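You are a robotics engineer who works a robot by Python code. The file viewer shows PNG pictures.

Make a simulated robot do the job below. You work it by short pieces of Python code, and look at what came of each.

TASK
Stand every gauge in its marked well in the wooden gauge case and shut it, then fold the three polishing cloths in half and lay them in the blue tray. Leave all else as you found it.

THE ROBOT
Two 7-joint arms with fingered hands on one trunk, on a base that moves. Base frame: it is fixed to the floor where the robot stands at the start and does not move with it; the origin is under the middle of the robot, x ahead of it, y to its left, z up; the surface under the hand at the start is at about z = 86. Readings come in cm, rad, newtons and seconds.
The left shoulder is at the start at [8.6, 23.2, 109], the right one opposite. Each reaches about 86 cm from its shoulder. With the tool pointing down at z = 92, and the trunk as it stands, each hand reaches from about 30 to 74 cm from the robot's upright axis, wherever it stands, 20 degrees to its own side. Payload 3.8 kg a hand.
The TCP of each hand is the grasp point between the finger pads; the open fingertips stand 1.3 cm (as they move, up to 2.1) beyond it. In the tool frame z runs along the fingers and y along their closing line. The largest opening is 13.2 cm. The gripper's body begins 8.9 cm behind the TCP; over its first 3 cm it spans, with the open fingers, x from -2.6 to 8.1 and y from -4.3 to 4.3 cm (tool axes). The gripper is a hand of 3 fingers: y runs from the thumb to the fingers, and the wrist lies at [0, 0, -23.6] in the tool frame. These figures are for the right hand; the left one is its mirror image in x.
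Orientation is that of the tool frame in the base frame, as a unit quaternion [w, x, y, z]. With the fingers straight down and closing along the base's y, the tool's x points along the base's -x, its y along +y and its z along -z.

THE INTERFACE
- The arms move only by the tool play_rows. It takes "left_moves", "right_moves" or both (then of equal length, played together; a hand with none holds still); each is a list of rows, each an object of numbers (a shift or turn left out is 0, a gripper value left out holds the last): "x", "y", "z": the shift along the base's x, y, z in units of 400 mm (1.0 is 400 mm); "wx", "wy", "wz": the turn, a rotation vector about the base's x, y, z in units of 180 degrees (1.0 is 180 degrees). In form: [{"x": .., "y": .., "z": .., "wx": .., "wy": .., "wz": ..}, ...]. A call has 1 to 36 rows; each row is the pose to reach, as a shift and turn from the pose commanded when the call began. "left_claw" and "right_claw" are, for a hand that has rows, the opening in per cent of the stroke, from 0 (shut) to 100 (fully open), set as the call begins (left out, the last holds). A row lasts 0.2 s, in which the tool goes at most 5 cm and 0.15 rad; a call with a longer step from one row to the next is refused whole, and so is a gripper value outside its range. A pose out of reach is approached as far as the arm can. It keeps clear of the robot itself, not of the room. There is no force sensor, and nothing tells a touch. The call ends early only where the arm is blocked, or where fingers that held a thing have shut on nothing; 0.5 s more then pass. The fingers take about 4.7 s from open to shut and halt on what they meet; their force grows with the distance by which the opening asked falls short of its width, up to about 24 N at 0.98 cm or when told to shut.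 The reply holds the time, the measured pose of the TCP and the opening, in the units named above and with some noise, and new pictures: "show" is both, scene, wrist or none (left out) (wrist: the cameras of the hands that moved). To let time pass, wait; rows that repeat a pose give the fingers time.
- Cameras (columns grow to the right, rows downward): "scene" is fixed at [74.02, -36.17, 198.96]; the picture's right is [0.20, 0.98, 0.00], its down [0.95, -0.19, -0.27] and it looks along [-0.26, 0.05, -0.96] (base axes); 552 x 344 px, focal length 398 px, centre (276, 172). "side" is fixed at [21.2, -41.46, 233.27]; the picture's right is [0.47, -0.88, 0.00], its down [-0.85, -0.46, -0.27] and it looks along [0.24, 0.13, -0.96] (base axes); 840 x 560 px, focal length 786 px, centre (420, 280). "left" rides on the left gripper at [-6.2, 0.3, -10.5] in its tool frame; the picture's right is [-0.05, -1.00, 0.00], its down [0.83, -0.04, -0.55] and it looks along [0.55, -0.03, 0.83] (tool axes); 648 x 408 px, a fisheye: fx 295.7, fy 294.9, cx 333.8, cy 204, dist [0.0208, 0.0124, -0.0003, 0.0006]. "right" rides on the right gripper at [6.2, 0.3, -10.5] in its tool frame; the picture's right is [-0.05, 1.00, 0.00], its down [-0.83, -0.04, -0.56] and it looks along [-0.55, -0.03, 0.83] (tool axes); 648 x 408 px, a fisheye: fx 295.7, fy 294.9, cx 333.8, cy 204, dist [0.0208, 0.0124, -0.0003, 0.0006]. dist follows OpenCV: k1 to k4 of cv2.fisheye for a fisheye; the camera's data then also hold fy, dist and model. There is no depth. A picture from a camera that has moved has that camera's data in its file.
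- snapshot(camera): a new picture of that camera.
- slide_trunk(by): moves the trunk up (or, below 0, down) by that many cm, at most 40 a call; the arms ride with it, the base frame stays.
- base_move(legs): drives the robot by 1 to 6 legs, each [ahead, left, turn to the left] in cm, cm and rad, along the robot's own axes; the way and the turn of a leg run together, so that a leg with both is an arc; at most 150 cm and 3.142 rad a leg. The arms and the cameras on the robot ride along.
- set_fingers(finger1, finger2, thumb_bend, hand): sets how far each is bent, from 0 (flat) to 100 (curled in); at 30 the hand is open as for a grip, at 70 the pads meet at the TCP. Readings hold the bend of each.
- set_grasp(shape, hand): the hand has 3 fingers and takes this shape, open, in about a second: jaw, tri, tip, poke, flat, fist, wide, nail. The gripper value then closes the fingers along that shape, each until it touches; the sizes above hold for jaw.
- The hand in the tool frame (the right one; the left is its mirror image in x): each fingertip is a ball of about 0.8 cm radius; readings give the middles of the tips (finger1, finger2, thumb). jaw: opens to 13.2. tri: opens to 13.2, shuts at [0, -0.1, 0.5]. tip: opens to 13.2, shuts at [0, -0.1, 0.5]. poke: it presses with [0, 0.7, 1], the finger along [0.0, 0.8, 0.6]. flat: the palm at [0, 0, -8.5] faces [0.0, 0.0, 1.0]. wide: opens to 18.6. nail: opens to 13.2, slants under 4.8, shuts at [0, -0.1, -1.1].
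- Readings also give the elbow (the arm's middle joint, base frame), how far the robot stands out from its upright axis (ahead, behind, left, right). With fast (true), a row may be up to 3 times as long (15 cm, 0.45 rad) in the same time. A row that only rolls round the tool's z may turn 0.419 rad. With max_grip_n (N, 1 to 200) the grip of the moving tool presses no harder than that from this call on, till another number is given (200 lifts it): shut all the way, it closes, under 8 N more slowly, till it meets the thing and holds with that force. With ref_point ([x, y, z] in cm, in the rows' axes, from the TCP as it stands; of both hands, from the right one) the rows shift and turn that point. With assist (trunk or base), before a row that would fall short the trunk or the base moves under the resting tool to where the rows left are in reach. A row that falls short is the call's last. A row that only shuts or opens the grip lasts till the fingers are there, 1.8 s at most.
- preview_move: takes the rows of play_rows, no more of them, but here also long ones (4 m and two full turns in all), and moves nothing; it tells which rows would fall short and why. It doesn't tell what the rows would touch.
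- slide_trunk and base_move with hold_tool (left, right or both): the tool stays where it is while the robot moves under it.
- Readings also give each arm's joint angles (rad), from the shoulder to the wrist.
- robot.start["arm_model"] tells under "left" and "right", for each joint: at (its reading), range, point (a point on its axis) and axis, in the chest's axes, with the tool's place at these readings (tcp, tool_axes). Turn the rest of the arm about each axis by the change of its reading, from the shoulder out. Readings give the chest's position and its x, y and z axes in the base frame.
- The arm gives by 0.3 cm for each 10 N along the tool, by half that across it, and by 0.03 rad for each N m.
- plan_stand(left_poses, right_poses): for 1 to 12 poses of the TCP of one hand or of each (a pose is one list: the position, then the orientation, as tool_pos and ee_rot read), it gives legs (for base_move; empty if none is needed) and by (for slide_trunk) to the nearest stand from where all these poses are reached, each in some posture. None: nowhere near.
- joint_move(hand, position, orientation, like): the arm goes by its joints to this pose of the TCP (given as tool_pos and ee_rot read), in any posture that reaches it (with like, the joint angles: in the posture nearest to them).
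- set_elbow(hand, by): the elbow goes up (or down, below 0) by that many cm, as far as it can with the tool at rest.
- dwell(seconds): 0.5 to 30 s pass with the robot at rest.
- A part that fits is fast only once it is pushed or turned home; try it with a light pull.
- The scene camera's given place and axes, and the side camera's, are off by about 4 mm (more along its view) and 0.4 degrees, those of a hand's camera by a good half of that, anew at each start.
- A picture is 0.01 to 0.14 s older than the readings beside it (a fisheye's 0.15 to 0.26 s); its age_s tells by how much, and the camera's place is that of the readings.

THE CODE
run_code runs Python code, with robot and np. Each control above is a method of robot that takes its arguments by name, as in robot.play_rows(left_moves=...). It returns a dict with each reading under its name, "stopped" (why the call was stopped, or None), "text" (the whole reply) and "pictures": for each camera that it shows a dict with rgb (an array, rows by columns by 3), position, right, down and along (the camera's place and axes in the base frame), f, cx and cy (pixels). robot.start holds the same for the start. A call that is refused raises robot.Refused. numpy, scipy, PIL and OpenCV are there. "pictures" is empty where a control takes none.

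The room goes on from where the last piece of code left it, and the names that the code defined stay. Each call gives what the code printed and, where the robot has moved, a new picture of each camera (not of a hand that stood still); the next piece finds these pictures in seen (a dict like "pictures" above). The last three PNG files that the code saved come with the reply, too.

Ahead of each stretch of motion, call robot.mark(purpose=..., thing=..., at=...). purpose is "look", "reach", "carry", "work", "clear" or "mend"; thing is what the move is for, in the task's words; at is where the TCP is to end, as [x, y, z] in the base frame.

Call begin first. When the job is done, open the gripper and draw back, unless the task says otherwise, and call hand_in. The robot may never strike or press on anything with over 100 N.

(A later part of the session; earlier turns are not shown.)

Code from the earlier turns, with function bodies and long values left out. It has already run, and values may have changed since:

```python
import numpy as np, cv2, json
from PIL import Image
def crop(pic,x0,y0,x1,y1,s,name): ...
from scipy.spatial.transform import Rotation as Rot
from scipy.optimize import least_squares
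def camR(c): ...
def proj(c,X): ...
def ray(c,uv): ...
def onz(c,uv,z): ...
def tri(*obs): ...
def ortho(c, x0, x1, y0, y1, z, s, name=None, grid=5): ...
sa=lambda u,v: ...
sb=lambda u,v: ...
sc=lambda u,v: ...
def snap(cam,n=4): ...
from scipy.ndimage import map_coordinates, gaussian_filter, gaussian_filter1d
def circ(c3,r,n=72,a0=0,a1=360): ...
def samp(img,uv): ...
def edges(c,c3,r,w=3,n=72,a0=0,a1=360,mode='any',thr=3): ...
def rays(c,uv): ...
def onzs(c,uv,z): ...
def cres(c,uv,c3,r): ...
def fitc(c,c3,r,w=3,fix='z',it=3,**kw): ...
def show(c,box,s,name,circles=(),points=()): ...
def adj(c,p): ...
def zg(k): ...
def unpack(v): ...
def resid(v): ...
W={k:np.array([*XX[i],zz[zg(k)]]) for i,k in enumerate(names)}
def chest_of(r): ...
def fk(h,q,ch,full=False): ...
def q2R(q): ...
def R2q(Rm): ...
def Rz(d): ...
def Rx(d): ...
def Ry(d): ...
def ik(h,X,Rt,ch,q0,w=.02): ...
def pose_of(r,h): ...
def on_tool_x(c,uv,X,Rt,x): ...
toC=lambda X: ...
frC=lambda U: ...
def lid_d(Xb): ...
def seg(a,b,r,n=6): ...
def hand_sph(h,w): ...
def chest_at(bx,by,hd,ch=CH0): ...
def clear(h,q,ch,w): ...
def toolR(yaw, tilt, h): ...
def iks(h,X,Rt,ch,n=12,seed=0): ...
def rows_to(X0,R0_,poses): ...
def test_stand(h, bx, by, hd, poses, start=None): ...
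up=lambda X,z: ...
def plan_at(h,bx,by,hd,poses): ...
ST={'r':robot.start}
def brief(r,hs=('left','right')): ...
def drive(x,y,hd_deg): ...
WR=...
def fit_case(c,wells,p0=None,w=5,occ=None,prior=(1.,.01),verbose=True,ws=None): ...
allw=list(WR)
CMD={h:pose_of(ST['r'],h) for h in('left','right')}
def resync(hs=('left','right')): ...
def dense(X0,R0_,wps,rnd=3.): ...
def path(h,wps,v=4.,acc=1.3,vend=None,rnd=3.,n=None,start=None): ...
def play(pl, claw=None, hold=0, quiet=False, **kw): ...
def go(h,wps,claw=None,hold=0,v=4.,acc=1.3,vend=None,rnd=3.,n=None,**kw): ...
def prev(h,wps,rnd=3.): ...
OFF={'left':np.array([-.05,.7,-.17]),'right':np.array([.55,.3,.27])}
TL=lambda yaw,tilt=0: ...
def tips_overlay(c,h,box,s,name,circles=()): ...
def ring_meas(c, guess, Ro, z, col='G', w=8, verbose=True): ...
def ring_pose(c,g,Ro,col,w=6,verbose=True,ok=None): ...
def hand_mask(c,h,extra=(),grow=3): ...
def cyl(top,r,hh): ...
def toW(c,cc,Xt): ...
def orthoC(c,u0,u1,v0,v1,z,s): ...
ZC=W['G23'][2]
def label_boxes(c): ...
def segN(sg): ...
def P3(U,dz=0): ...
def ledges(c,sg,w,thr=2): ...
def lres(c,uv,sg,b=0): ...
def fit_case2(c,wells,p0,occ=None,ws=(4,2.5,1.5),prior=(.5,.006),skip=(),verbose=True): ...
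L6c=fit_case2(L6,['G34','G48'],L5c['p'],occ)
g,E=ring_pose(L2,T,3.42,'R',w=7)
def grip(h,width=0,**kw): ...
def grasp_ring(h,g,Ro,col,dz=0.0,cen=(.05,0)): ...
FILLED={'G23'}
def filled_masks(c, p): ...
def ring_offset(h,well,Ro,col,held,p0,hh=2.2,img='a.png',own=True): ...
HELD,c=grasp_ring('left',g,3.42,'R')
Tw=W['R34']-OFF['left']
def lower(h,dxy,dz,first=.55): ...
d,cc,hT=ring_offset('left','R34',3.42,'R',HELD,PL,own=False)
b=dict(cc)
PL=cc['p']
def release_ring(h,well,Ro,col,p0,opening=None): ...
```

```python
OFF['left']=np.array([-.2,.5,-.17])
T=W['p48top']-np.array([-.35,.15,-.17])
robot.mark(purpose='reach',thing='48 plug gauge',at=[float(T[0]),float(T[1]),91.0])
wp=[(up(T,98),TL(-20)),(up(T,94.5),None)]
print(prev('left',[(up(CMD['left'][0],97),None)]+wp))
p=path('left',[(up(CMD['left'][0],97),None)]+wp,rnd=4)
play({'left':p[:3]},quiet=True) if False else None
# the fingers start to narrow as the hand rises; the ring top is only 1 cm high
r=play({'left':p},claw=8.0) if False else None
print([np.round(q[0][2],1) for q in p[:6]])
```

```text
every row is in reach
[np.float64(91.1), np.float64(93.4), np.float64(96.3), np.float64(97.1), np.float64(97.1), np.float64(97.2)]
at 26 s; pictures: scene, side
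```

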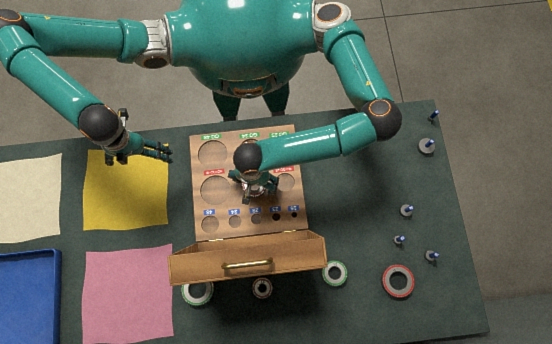

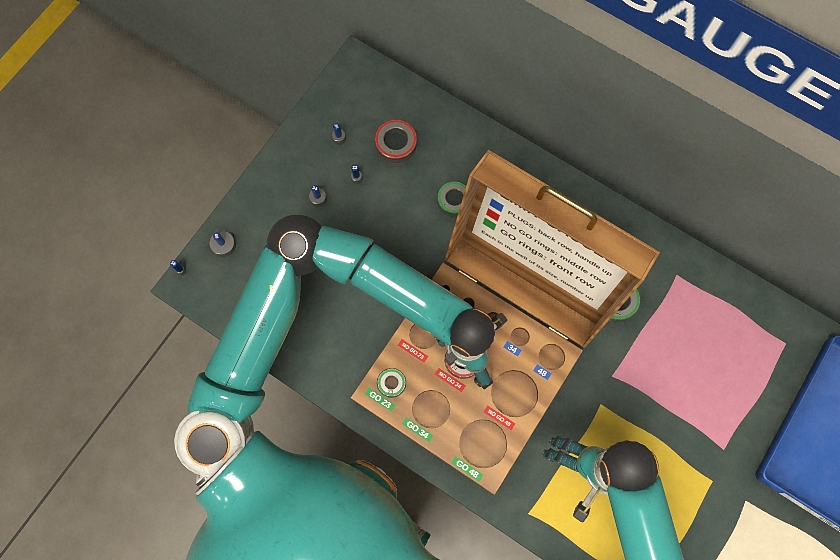

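```python
play({'left':p},claw=3.8)
L2=snap('left',4); X,Rt=pose_of(ST['r'],'left'); print(L2['r'],L2['age_s'])
show(L2,(230,40,450,240),5.5,'a.png',circles=[(T,.7),(T-[0,0,3.96],2.4),(T-[0,0,5.8],2.4)]);
```

```text
t=30.8 stop=None base=[3.79, -31.81, -0.095] chest=[7.96, -32.09, 107.21]
 left pos [45.75, 15.37, 94.48] w 3.74 q [2.14, 2.13, -1.59, 1.91, -1.3, 1.61, -1.6] elb [16.69, 22.1, 116.1]
  err [-0.03 -0.01 -0.02] [-0.11  0.02 -0.04] tips [[-1.18, 2.67, 0.5], [1.24, 2.63, 0.5], [-0.03, -2.76, 0.39]]
{'stopped': None, 'taken': ''} 0.197
at 31 s; pictures: scene, left, side, a.png
```

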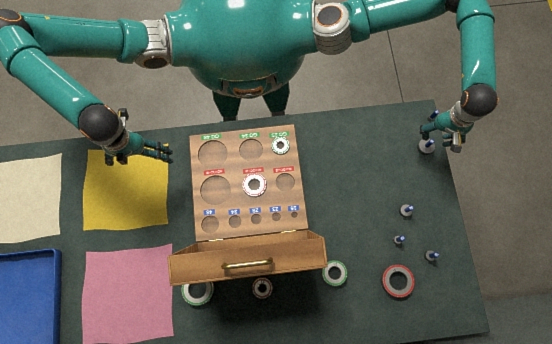

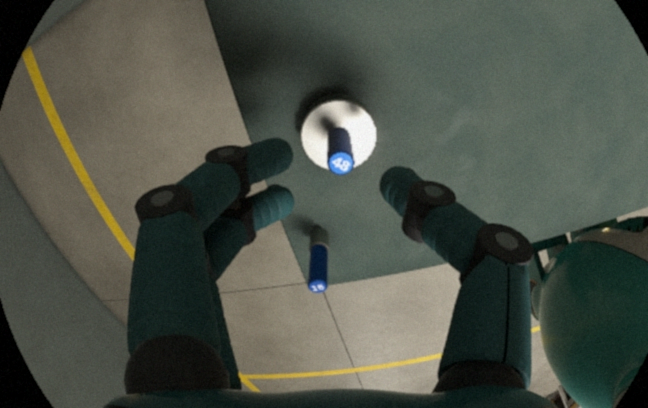

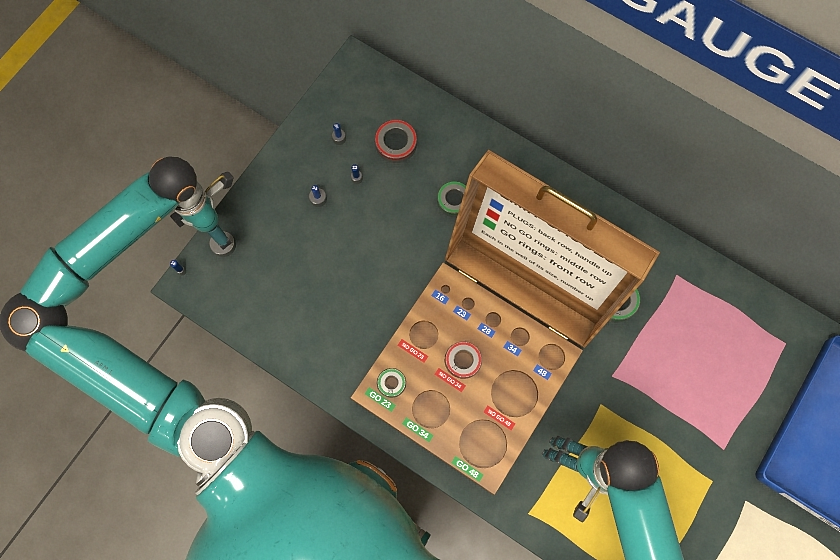

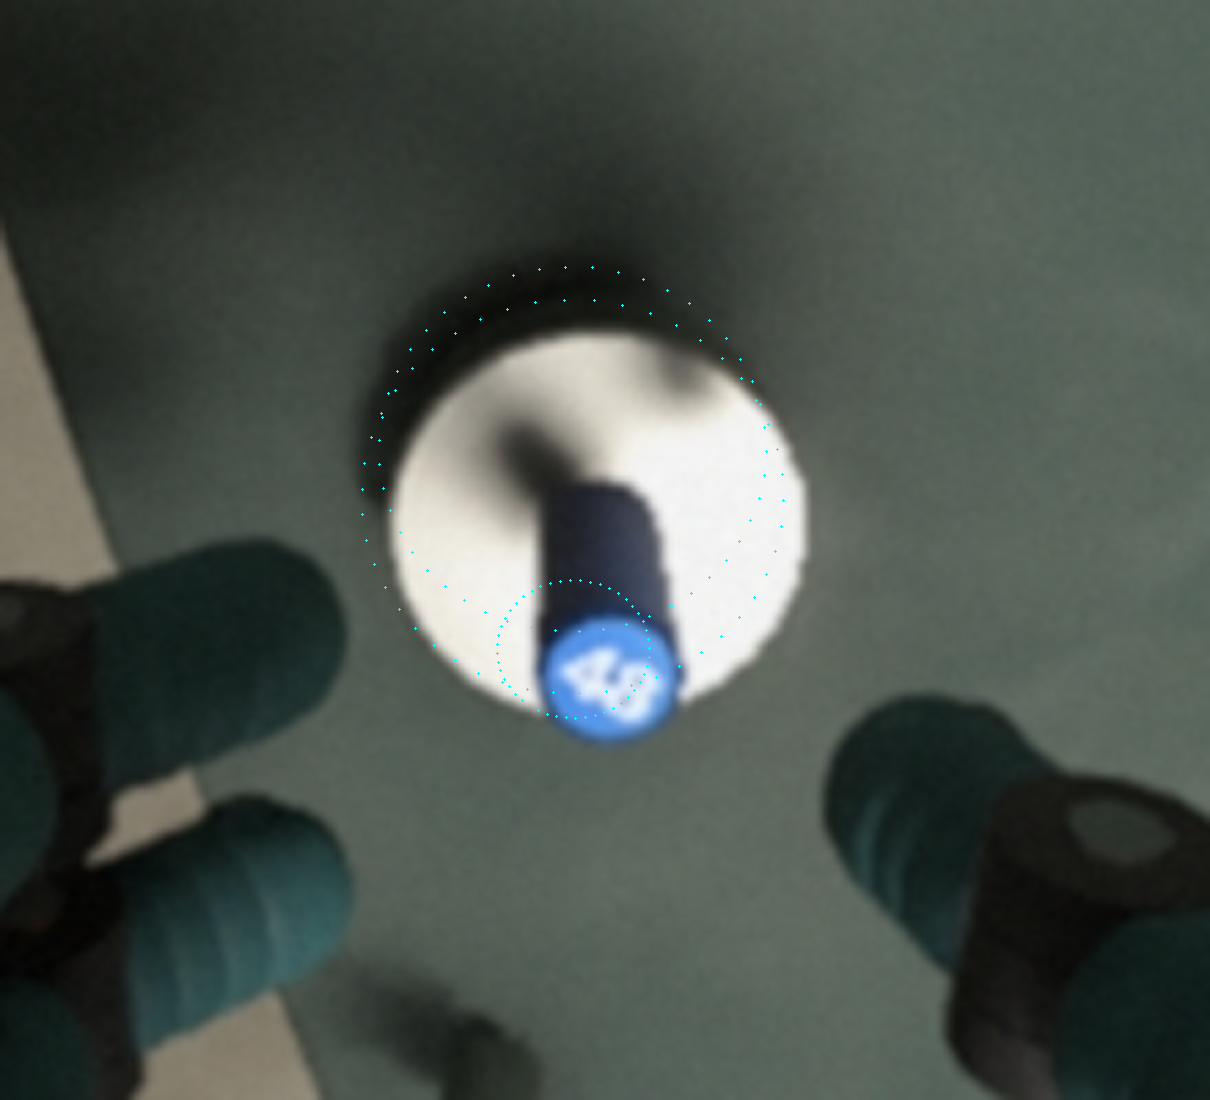

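```python
g0=onz(L2,(230+598/5.5,40+525/5.5),87.43)
b=fitc(L2,g0,2.33,w=3,mode='down'); print(b['c'],b['r'],b['n'])
h0=onz(L2,(230+610/5.5,40+678/5.5),91.4)
t_=fitc(L2,h0,.62,w=2,mode=(0,-.5,-.5),a0=-100,a1=60,n=40); print(t_['c'],t_['r'])
t2=fitc(L2,h0,.62,w=2,mode=(-1,0,0),a0=120,a1=200,n=40); print(t2 and (t2['c'],t2['r']))
for z in(91.2,91.4,91.6): print(z,onz(L2,(230+610/5.5-.4,40+678/5.5-.4),z))
print('p16',onz(L2,(317.7,286),91.4),W['p16top']-W['p48top'])
show(L2,(290,85,390,185),11,'a.png',points=[b['uv'],t_['uv']],circles=[(b['c'],.65),(up(b['c'],91.4),.65)]);
```

```text
[45.33 15.2  87.43] 2.378070303800239 65
[45.44 15.13 91.4 ] 0.5787144229876655
(array([45.22, 15.24, 91.4 ]), np.float64(0.3863534959281365))
91.2 [45.31 15.16 91.2 ]
91.4 [45.4  15.14 91.4 ]
91.6 [45.5  15.11 91.6 ]
p16 [36.8  19.31 91.4 ] [-8.48  4.15  0.  ]
at 31 s; pictures: a.png
```

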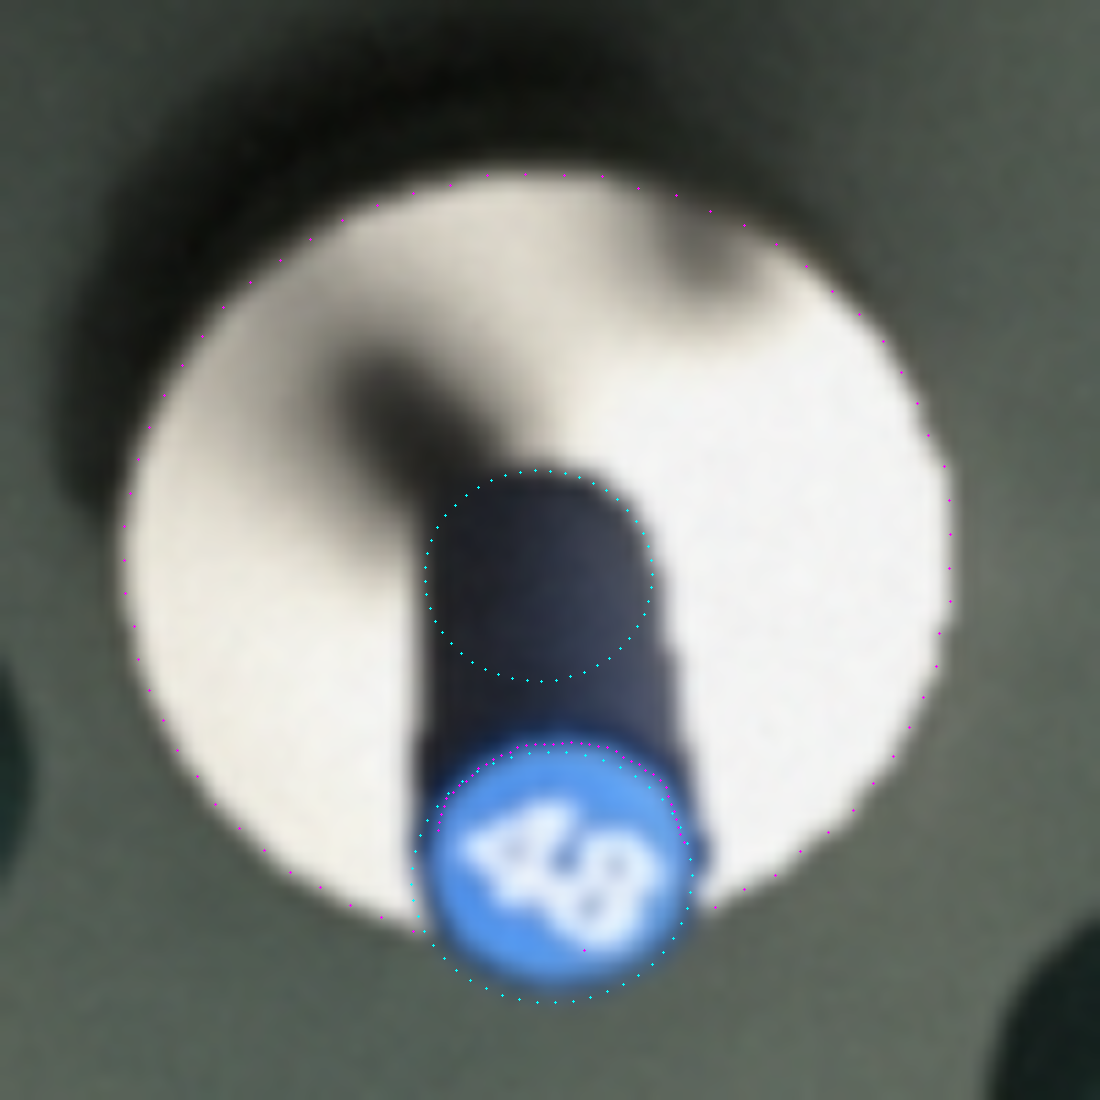

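```python
def grasp_plug(h,top,cen=(.03,.28),dz=-.45,f=12):
    Xm,Rt=pose_of(ST['r'],h); tgt=np.array(top)-Rt@np.array([cen[0],cen[1],0])+[0,0,dz]+(CMD[h][0]-Xm)*[.5,.5,0]
    go(h,[(tgt+[0,0,2.4],None),(tgt,None)],claw=2.8,v=1.5,acc=.8,rnd=.8,quiet=True)
    return grip(h,0,hold=1,max_grip_n=f)
top=np.array([45.35,15.17,91.3])
grasp_plug('left',top)
L3=snap('left',4); X,Rt=pose_of(ST['r'],'left')
show(L3,(250,80,420,230),7,'a.png',circles=[(top,.65),(top-[0,0,3.87],2.35),(top-[0,0,3.87],.7),(top-[0,0,5.65],2.4)]);
```

```text
t=33.9 stop=None base=[3.79, -31.81, -0.095] chest=[7.96, -32.1, 107.21]
 left pos [45.29, 14.9, 90.85] w 0.32 q [2.08, 2.14, -1.65, 1.96, -1.33, 1.49, -1.58] elb [16.3, 22.1, 116.1]
  err [-0.01 -0.   -0.  ] [ 0.    0.   -0.04] tips [[-1.21, 1.2, 0.61], [1.18, 0.93, 0.42], [-0.03, -0.82, 0.44]]
at 34 s; pictures: scene, left, side, a.png
```

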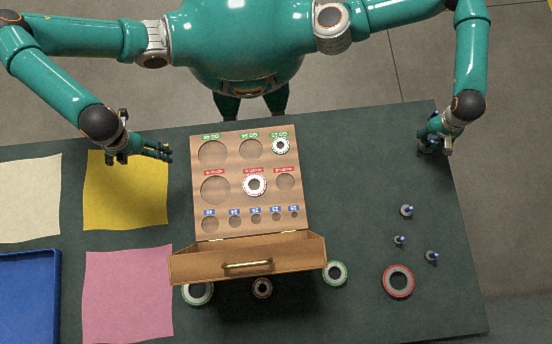

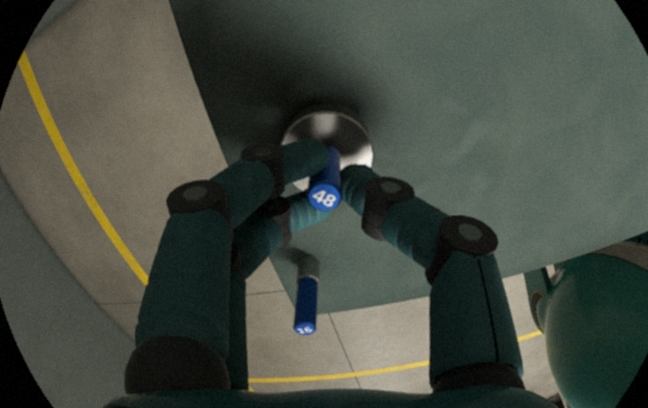

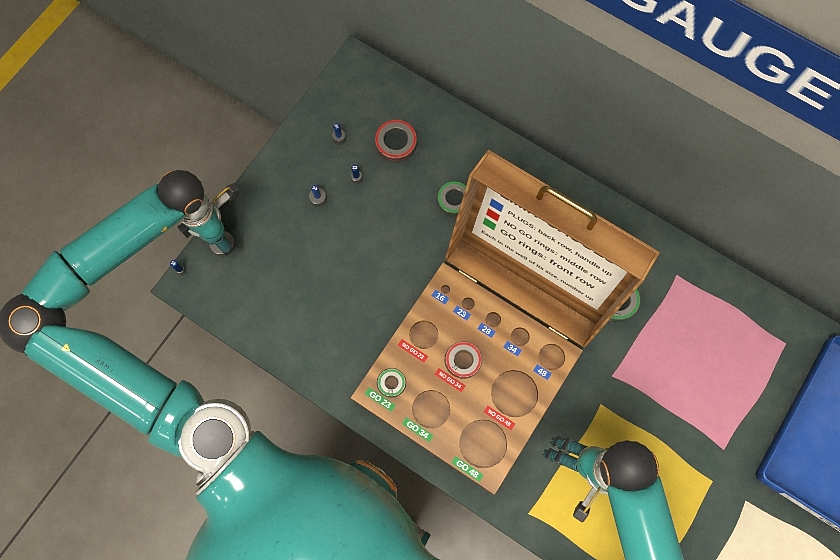

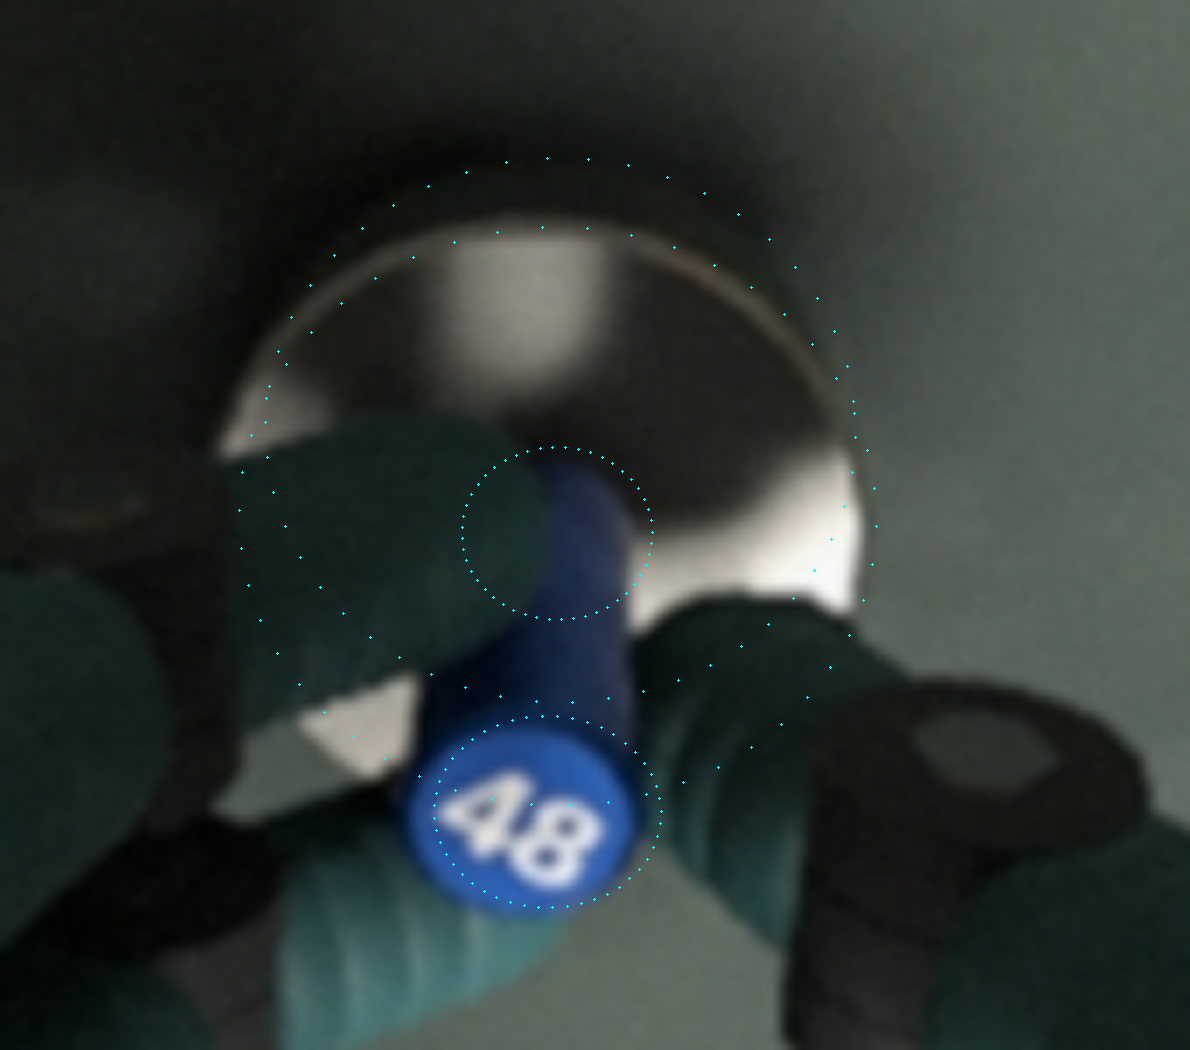

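```python
Tw=W['p48']-OFF['left']
robot.mark(purpose='carry',thing='48 plug gauge',at=[float(Tw[0]),float(Tw[1]),92.7])
go('left',[(CMD['left'][0]+[0,0,2.5],None)],v=1.2,acc=.8)
L4=snap('left',4)
a=show(L3,(270,90,390,220),5,None); b=show(L4,(270,90,390,220),5,None); Image.fromarray(np.hstack([a,b])).save('a.png')
```

```text
t=34.9 stop=None base=[3.79, -31.81, -0.095] chest=[7.98, -32.08, 107.21]
 left pos [45.31, 14.94, 93.32] w 0.18 q [2.1, 2.14, -1.58, 1.94, -1.31, 1.57, -1.59] elb [16.22, 22.0, 116.19]
  err [ 0.01  0.04 -0.03] [-0.13 -0.09 -0.04] tips [[-1.18, 1.17, 0.64], [1.18, 0.8, 0.48], [-0.03, -0.82, 0.44]]
at 35 s; pictures: scene, left, side, a.png
```

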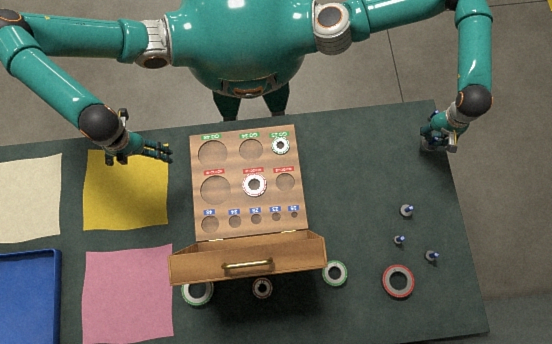

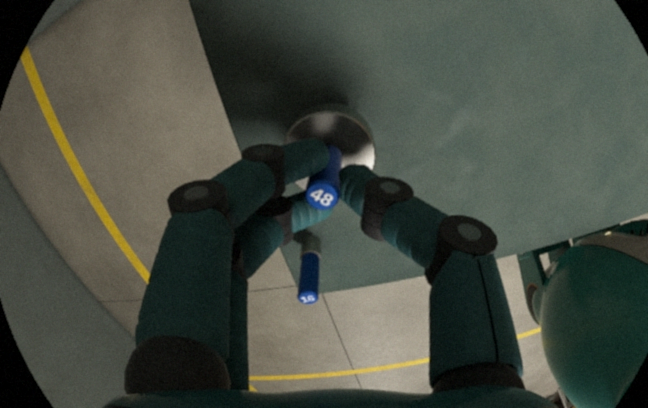

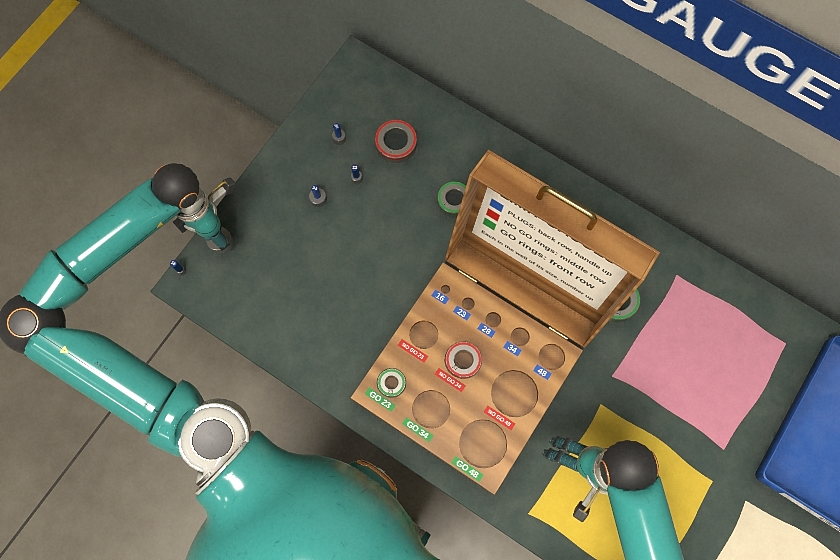

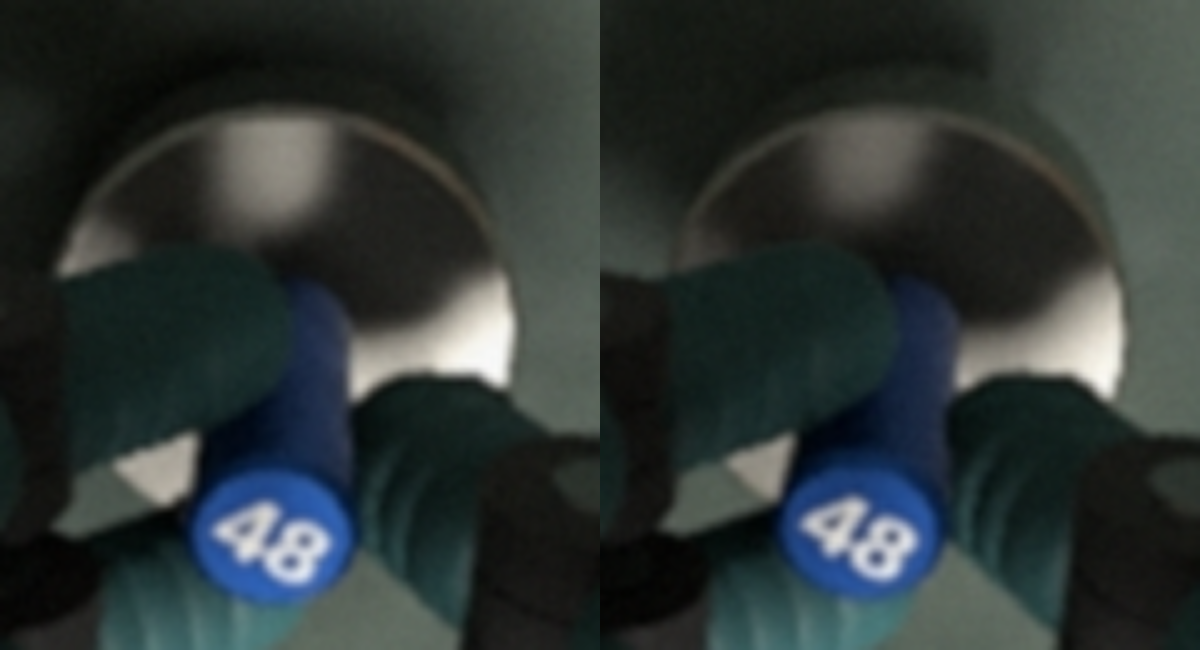

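```python
def path_clear(h,poses,w):
    S=hand_sph(h,w); return [round(float((lid_d(S[:,:3]@Rt.T+X+OFF[h])-S[:,3]).min()),1) for X,Rt in poses]
Rp=TL(-90); Tt=Tw-Rp@np.array([0,.35,0])
wp=[(up(CMD['left'][0],98),None),(np.array([51,-25,98]),TL(-65)),(up(Tt,98),Rp),(up(Tt,94.9),None)]
print(prev('left',wp)); p=path('left',wp,v=3.5,acc=.9,vend=.6,rnd=3); print(path_clear('left',p,.3))
play({'left':p},hold=1)
L4=snap('left',4); X,Rt=pose_of(ST['r'],'left')
tp=X+Rt@np.array([0,.5,-.45])
M,occ=hand_mask(L4,'left',[cyl(tp-[0,0,3.87],2.6,2),cyl(tp,.9,4)]+filled_masks(L4,PL))
cc=fit_case2(L4,[k for k in allw if k not in FILLED],PL,occ,ws=(8,4,2,1.5))
show(cc,(0,0,648,408),2,'b.png',points=cc['E'])
b=dict(cc); b['rgb']=np.clip(255*(cc['rgb']/255.)**.6,0,255).astype(np.uint8)
show(b,(260,75,400,225),8,'a.png',circles=[(W['p48'],WR['p48'])]);
```

```text
every row is in reach
[38.5, 38.6, 38.0, 34.7, 31.1, 27.6, 24.1, 20.9, 17.8, 15.0, 12.7, 11.0, 10.3, 9.6, 8.6, 7.7, 6.8, 5.9, 5.0, 4.2, 3.4, 2.7, 2.2, 1.8, 1.6, 1.5]
t=40.6 stop=None base=[3.79, -31.81, -0.095] chest=[7.98, -32.1, 107.23]
 left pos [55.75, -51.48, 94.89] w 0.21 q [2.35, 0.19, -1.44, 0.78, -1.28, 1.63, -1.94] elb [42.09, -25.01, 116.01]
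  err [ 0.07  0.   -0.01] [0.16 0.   0.4 ] tips [[-1.14, 1.05, 0.53], [1.22, 0.92, 0.51], [-0.03, -0.82, 0.44]]
case fit d [ 0.03  0.19 -0.02] deg [-0.41 -0.24 -0.34] b [-0.035, 0.004] n 806/810 rms 0.28
at 41 s; pictures: scene, left, side, b.png, a.png
```

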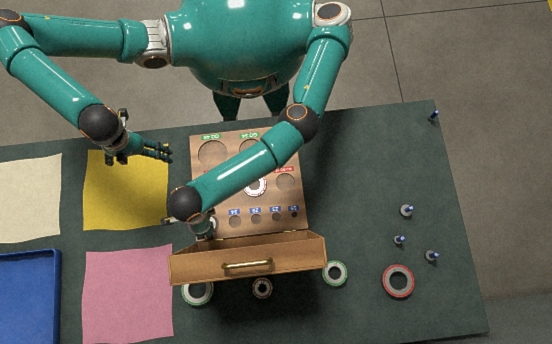

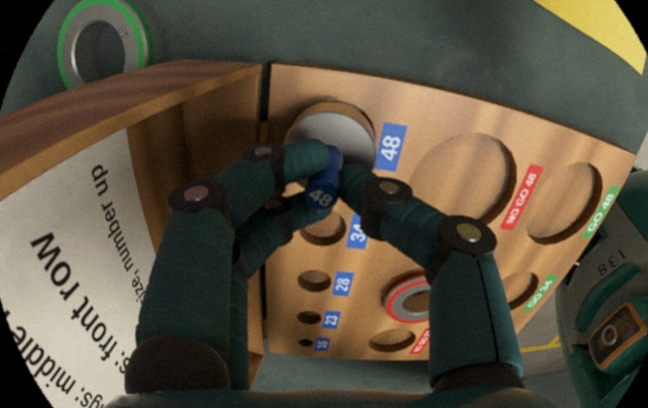

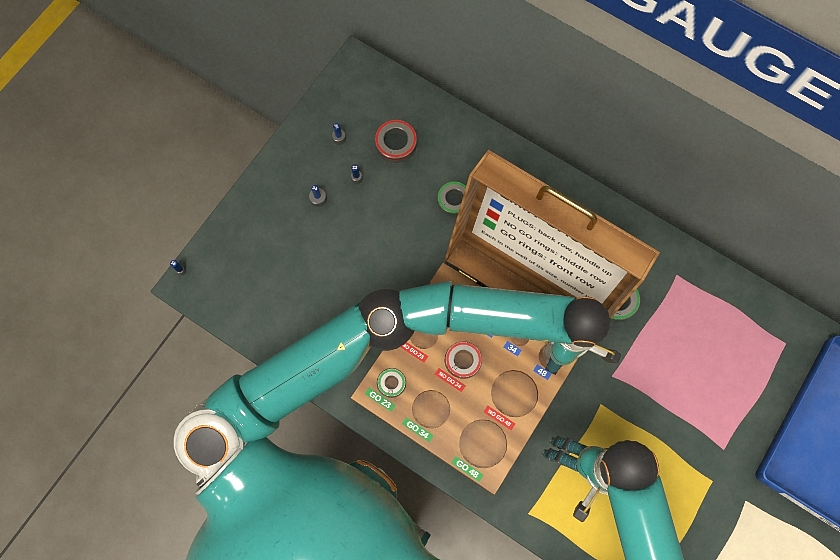

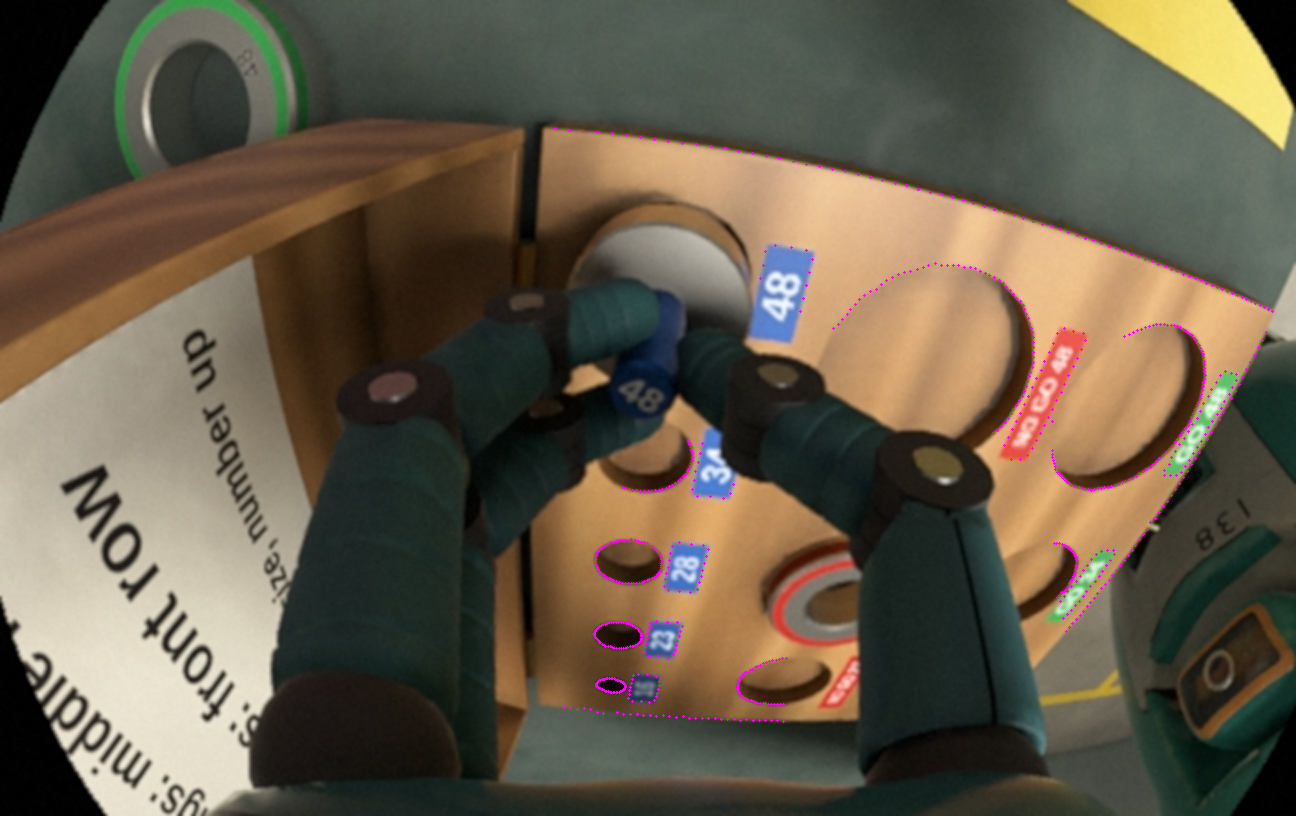

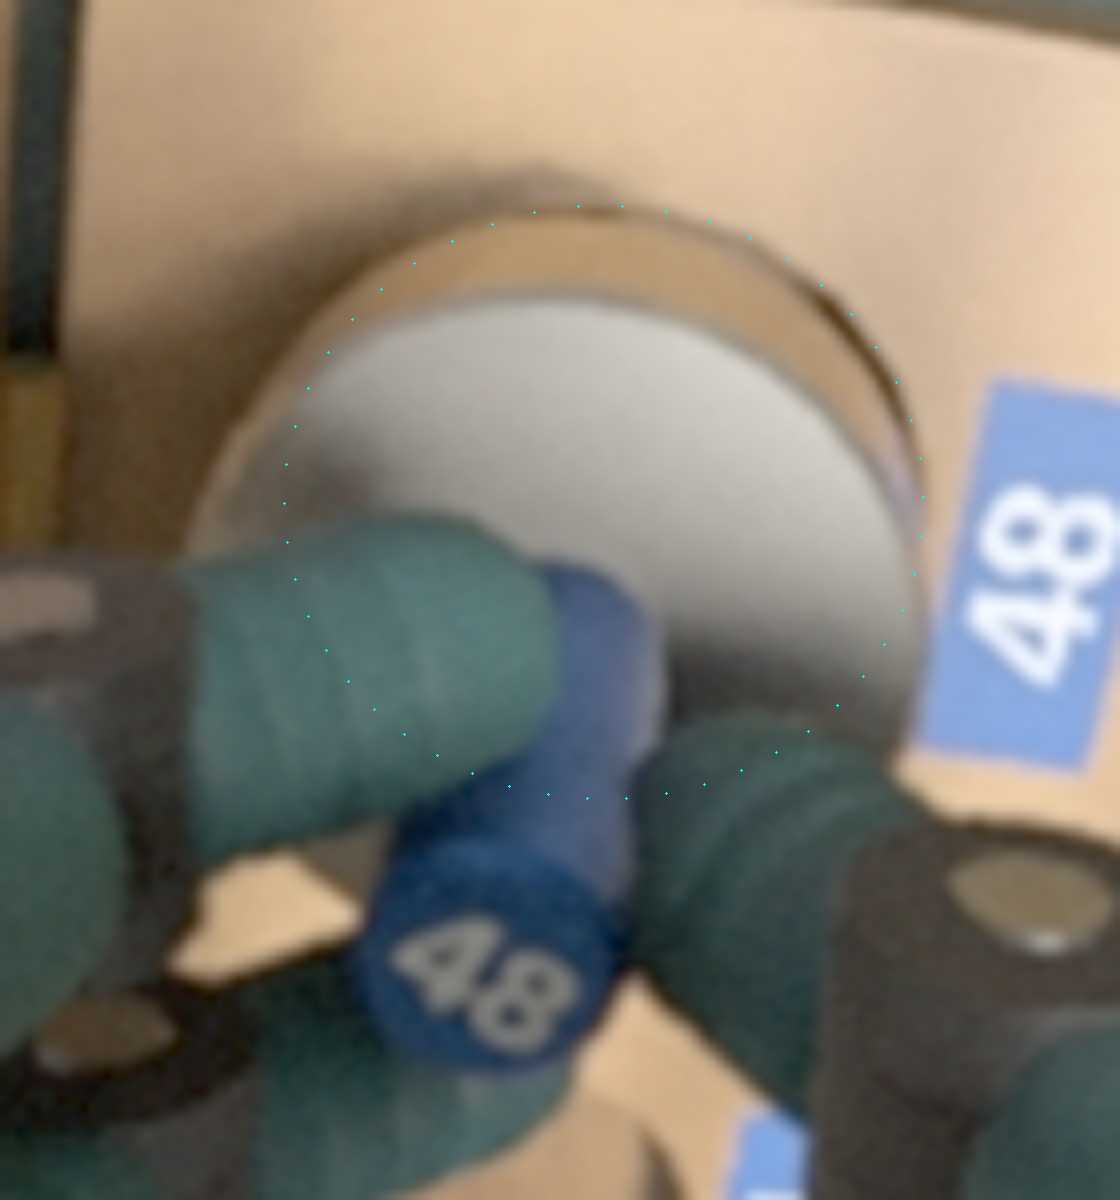

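```python
def axis_frame(p):
    Rm=Rot.from_rotvec([p[3],p[4],0]).as_matrix(); return np.array(p[:3]),Rm
def pcirc(p,s,r,a0,a1,n):
    o,Rm=axis_frame(p); a=np.radians(np.linspace(a0,a1,n)); return o+np.stack([r*np.cos(a),r*np.sin(a),np.full(n,s)],1)@Rm.T
def curve_edges(c,p2,nn,w,mode='any',thr=1.5):
    s=np.arange(-w-1,w+1.01,.2); uv=(p2[:,None]+nn[:,None]*s[None,:,None]).astype(np.float32)
    img=255*(c['rgb'].astype(np.float32)/255)**.8
    V=cv2.remap(img,uv[...,0],uv[...,1],cv2.INTER_CUBIC); G=gaussian_filter1d(V,2.5,axis=1,order=1)*5
    g=np.linalg.norm(G,axis=2)/1.73 if mode=='any' else G@np.array(mode,float); out=[]
    for i in range(len(p2)):
        j=5+np.argmax(g[i,5:-5])
        if g[i,j]<thr or j==5 or j==len(s)-6: continue
        out.append(p2[i]+nn[i]*(s[j]+.2*(g[i,j-1]-g[i,j+1])/(2*(g[i,j-1]-2*g[i,j]+g[i,j+1])-1e-9)))
    return np.array(out).reshape(-1,2)
def arc2d(c,p,s,r,a0,a1,n):
    q=proj(c,pcirc(p,s,r,a0,a1,n)); t=np.gradient(q,axis=0); nn=np.stack([t[:,1],-t[:,0]],1); nn/=np.linalg.norm(nn,axis=1)[:,None]
    nn*=np.sign(((proj(c,pcirc(p,s,r*1.02,a0,a1,n))-q)*nn).sum(1))[:,None]; return q,nn
def arc_res(c,p,s,r,uv):
    q,nn=arc2d(c,p,s,r,0,360,241); j=np.argmin(((uv[:,None]-q[None])**2).sum(2),1); return ((uv-q[j])*nn[j]).sum(1)
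PH,PB=5.8,1.92
def plug_fit(c,p0,R,feats,toppx=None,zprior=None,ws=(3,2,1.5)):
    # feats: (height, radius, from, to (deg from the camera's side), mode)
    p=np.array(p0,float); a=np.degrees(np.arctan2(*(c['position']-p[:3])[[1,0]])); zp=zprior or (p[2],.08)
    for w in ws:
        E=[curve_edges(c,*arc2d(c,p,s,r,a+a0,a+a1,max(8,int((a1-a0)*r/8))),w,m) for s,r,a0,a1,m in feats]
        def f(v):
            o,Rm=axis_frame(v); rr=[arc_res(c,v,F[0],F[1],uv) for F,uv in zip(feats,E) if len(uv)]
            if toppx is not None: rr.append(2*(proj(c,o+Rm[:,2]*PH)[0]-toppx))
            return np.concatenate(rr+[[(v[2]-zp[0])/zp[1]*1.5],v[3:]/.1])
        s_=least_squares(f,p,loss='soft_l1',f_scale=.5,x_scale=[1,1,1,.3,.3]); p=s_.x
    print('plug foot',p[:3],'tilt',np.degrees(p[3:]),[(len(uv),round(float(np.median(arc_res(c,p,F[0],F[1],uv))),2)) for F,uv in zip(feats,E) if len(uv)])
    return p,E
def plug_show(c,p,R,E,name='a.png',box=(260,75,400,225),s=8,well=None,gam=.6):
    b=dict(c); b['rgb']=np.clip(255*(c['rgb']/255.)**gam,0,255).astype(np.uint8)
    im=show(b,box,s,None,circles=[(W[well],WR[well])] if well else [],points=[e for e in E if len(e)])
    for hh,r in((PH,.68),(PB,.7),(PB,R-.06),(.12,R)):
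        for q in (proj(c,pcirc(p,hh,r,0,360,60))-box[:2]+.5)*s-.5: cv2.circle(im,(int(q[0]),int(q[1])),1,(255,255,0),-1)
    Image.fromarray(im).save(name)
def plug_init(c,toppx,bodypx,ztop):
    a=onz(c,toppx,ztop); b=onz(c,bodypx,ztop-(PH-PB)); ax=(a-b)/np.linalg.norm(a-b)
    return np.r_[a-ax*PH,-ax[1],ax[0]]
zt=toW(L4,cc,tp)[2]
p0=plug_init(cc,(320.8,194.6),(330.5,152.5),zt); print(p0)
F48=[(PB,2.34,-75,65,'any'),(.12,2.4,-65,55,'any'),(PH,.68,100,260,'any')]
p,E=plug_fit(cc,p0,2.4,F48,toppx=np.array((320.8,194.6)))
print('foot - well',p[:3]-W['p48'])
plug_show(cc,p,2.4,E,well='p48')
```

```text
[ 55.93 -51.52  89.5   -0.04   0.08]
plug foot [ 55.92 -51.4   89.48] tilt [-1.61  5.04] [(15, -0.28), (33, 0.1), (13, -0.06)]
foot - well [ 0.09 -0.42  1.26]
at 41 s; pictures: a.png
```

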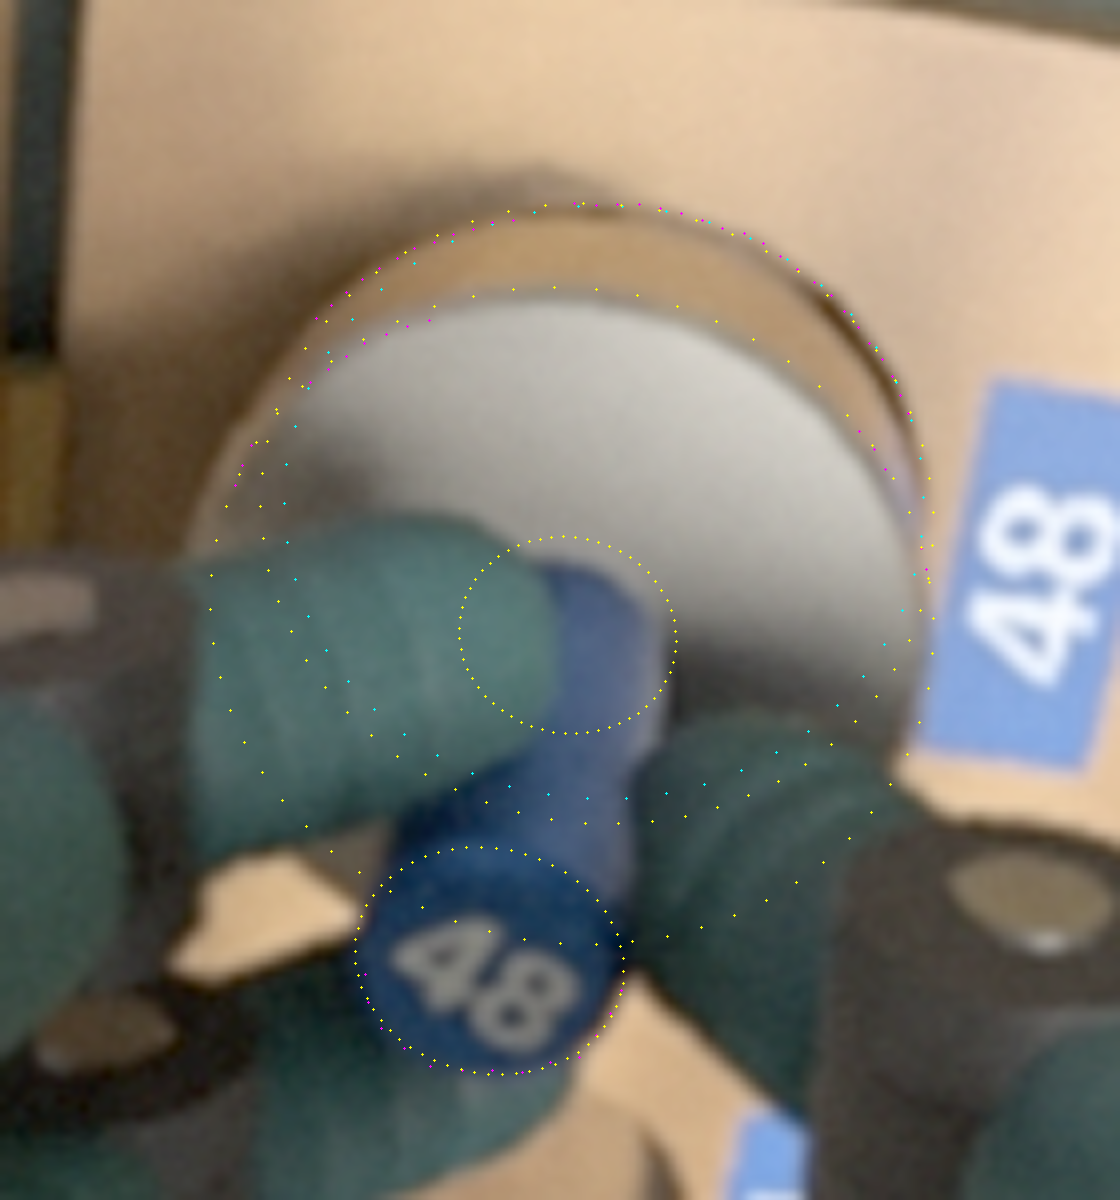

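```python
px8=lambda L:np.array([(260+(u+.5)/8-.5,75+(v+.5)/8-.5) for u,v in L])
def sil_res(c,p,R,s0,s1,uv):
    # signed distance of pixels from the outline of the cylinder piece
    o,Rm=axis_frame(p); q=proj(c,np.r_[pcirc(p,s0,R,0,360,181),pcirc(p,s1,R,0,360,181)]).astype(np.float32)
    H=cv2.convexHull(q*16); return np.array([-cv2.pointPolygonTest(H,(float(u*16),float(v*16)),True)/16 for u,v in uv])
b=dict(cc); b['rgb']=np.clip(255*(cc['rgb']/255.)**.8,0,255).astype(np.uint8)
inner=px8([(400,324),(470,304),(545,298),(630,305),(700,328),(800,402),(868,490),(905,590)])
sil=px8([(187,545),(207,485),(238,428),(300,342),(400,258),(500,222),(600,215),(700,236),(800,300),(875,392),(921,560),(922,640)])
base=px8([(570,563),(610,575),(645,605)]); hs=px8([(668,680),(655,780),(398,825),(372,905)])
def f(v):
    p=v[:5]; pb,ph,ch=v[5:8]; o,Rm=axis_frame(p)
    return np.r_[arc_res(cc,p,pb,2.4-ch,inner),sil_res(cc,p,2.4,ch,pb-ch,sil),arc_res(cc,p,pb,.7,base)*.5,sil_res(cc,p,.7,pb,ph-.05,hs)*.5,2*(proj(cc,o+Rm[:,2]*ph)[0]-(320.8,194.6)),(pb-2.15)/.2,(ph-5.95)/.15,(ch-.12)/.04,(p[2]-89.47)/.15]
s=least_squares(f,np.r_[p,2.15,5.95,.12],diff_step=None,x_scale=[1,1,1,.3,.3,1,1,1],jac=lambda v:np.stack([(f(v+e)-f(v-e))/(2*e.sum()) for e in np.diag([.01,.01,.01,.003,.003,.01,.01,.01])],1))
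print(s.x,np.degrees(s.x[3:5]),np.round(s.fun,1)); print(s.x[:3]-W['p48'])
p=s.x[:5]; PB,PH=s.x[5:7]
plug_show(cc,p,2.4,[inner,sil,base,hs],well='p48')
```

```text
[ 56.09 -51.29  89.49   0.02   0.05   2.08   5.99   0.1 ] [0.97 3.12] [ 0.3  0.3  0.2  0.5  0.5 -0.4 -0.6 -0.3  0.2  0.2  0.3 -0.4 -0.5 -0.4 -0.1  0.4  0.1  0.3  0.3 -0.6 -0.8 -0.5 -0.1  0.7  0.4 -1.  -0.8  0.2 -0.  -0.3  0.3
 -0.4  0.1]
[ 0.26 -0.31  1.27]
at 41 s; pictures: a.png
```

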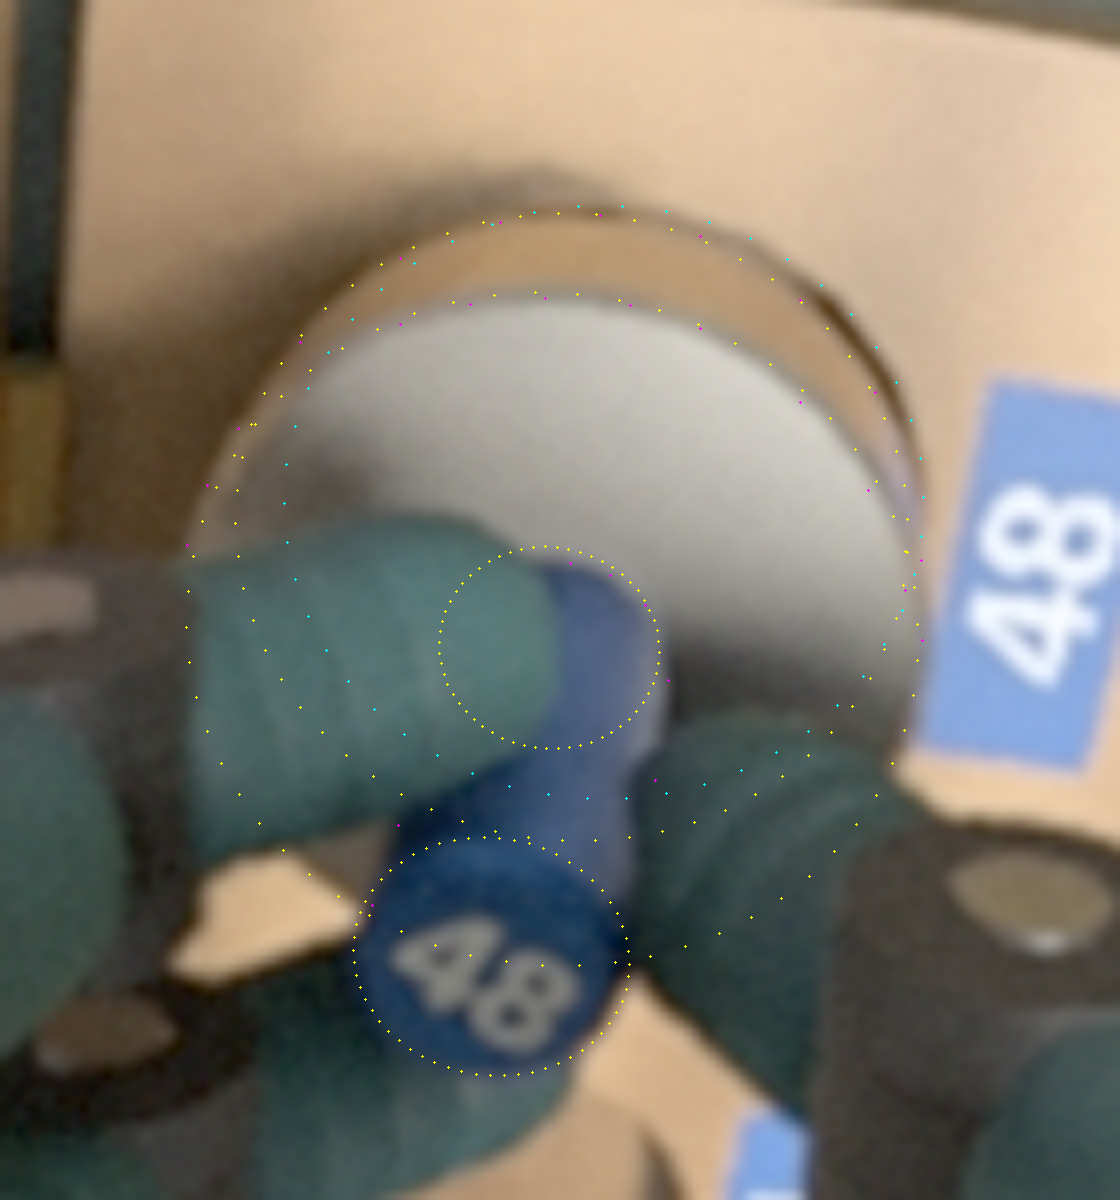

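```python
def fromW(c,cc,Xw): return c['position']+camR(c).T@(camR(cc)@(np.array(Xw)-cc['position']))
def plug_correct(h,c,cc,p,well,zfoot,k=1.0,bias=(0,0)):
    X0,R0_=CMD[h]; Xm,Rm=pose_of(ST['r'],h); foot=fromW(c,cc,p[:3])
    dR=Rot.from_rotvec([-k*p[3],-k*p[4],0]).as_matrix()
    d=W[well]+[bias[0],bias[1],zfoot]-p[:3]
    return X0+d+(dR@(Xm-foot)-(Xm-foot)),dR@R0_
def plug_in_tool(h,c,cc,p):
    X,Rt=pose_of(ST['r'],h); o,Rm=axis_frame(p); return Rt.T@(fromW(c,cc,o)-X),Rt.T@(fromW(c,cc,o+Rm[:,2]*PH)-X)
def plug_pred(h,c,cc,held):
    X,Rt=pose_of(ST['r'],h); o=toW(c,cc,X+Rt@held[0]); t=toW(c,cc,X+Rt@held[1]); ax=(t-o)/np.linalg.norm(t-o); return np.r_[o,-ax[1],ax[0]]
def case_view(h,held,R,p0):
    c=snap(h,4); X,Rt=pose_of(ST['r'],h); ft=X+Rt@held[0]; tp=X+Rt@held[1]
    M,occ=hand_mask(c,h,[cyl(ft+[0,0,2.1],R+.25,2.1),cyl(tp,.9,4)]+filled_masks(c,p0))
    return c,fit_case2(c,[k for k in allw if k not in FILLED],p0,occ,ws=(8,4,2,1.5))
HP=plug_in_tool('left',L4,cc,p); print(HP)
Xn,Rn=plug_correct('left',L4,cc,p,'p48',.3,k=.9); PP=cc['p']
go('left',[(Xn,Rn)],v=.5,acc=.4,hold=1)
L5,cc=case_view('left',HP,2.4,PP); p=plug_pred('left',L5,cc,HP); print(p[:3]-W['p48'],np.degrees(p[3:]))
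plug_show(cc,p,2.4,[],well='p48')
```

```text
(array([0.1 , 0.21, 5.34]), array([-0.03,  0.56, -0.65]))
t=41.7 stop=None base=[3.79, -31.81, -0.095] chest=[7.98, -32.09, 107.22]
 left pos [55.19, -51.06, 93.95] w 0.21 q [2.34, 0.26, -1.44, 0.95, -1.31, 1.56, -1.86] elb [43.11, -22.92, 116.21]
  err [0.03 0.03 0.03] [ 0.15  0.29 -0.08] tips [[-1.14, 1.05, 0.53], [1.22, 0.92, 0.51], [-0.03, -0.82, 0.44]]
case fit d [ 0.12  0.21 -0.02] deg [-0.4  -0.14 -0.33] b [-0.032, 0.004] n 790/800 rms 0.28
[-0.01  0.05  0.35] [0.1  0.69]
at 42 s; pictures: scene, left, side, a.png
```

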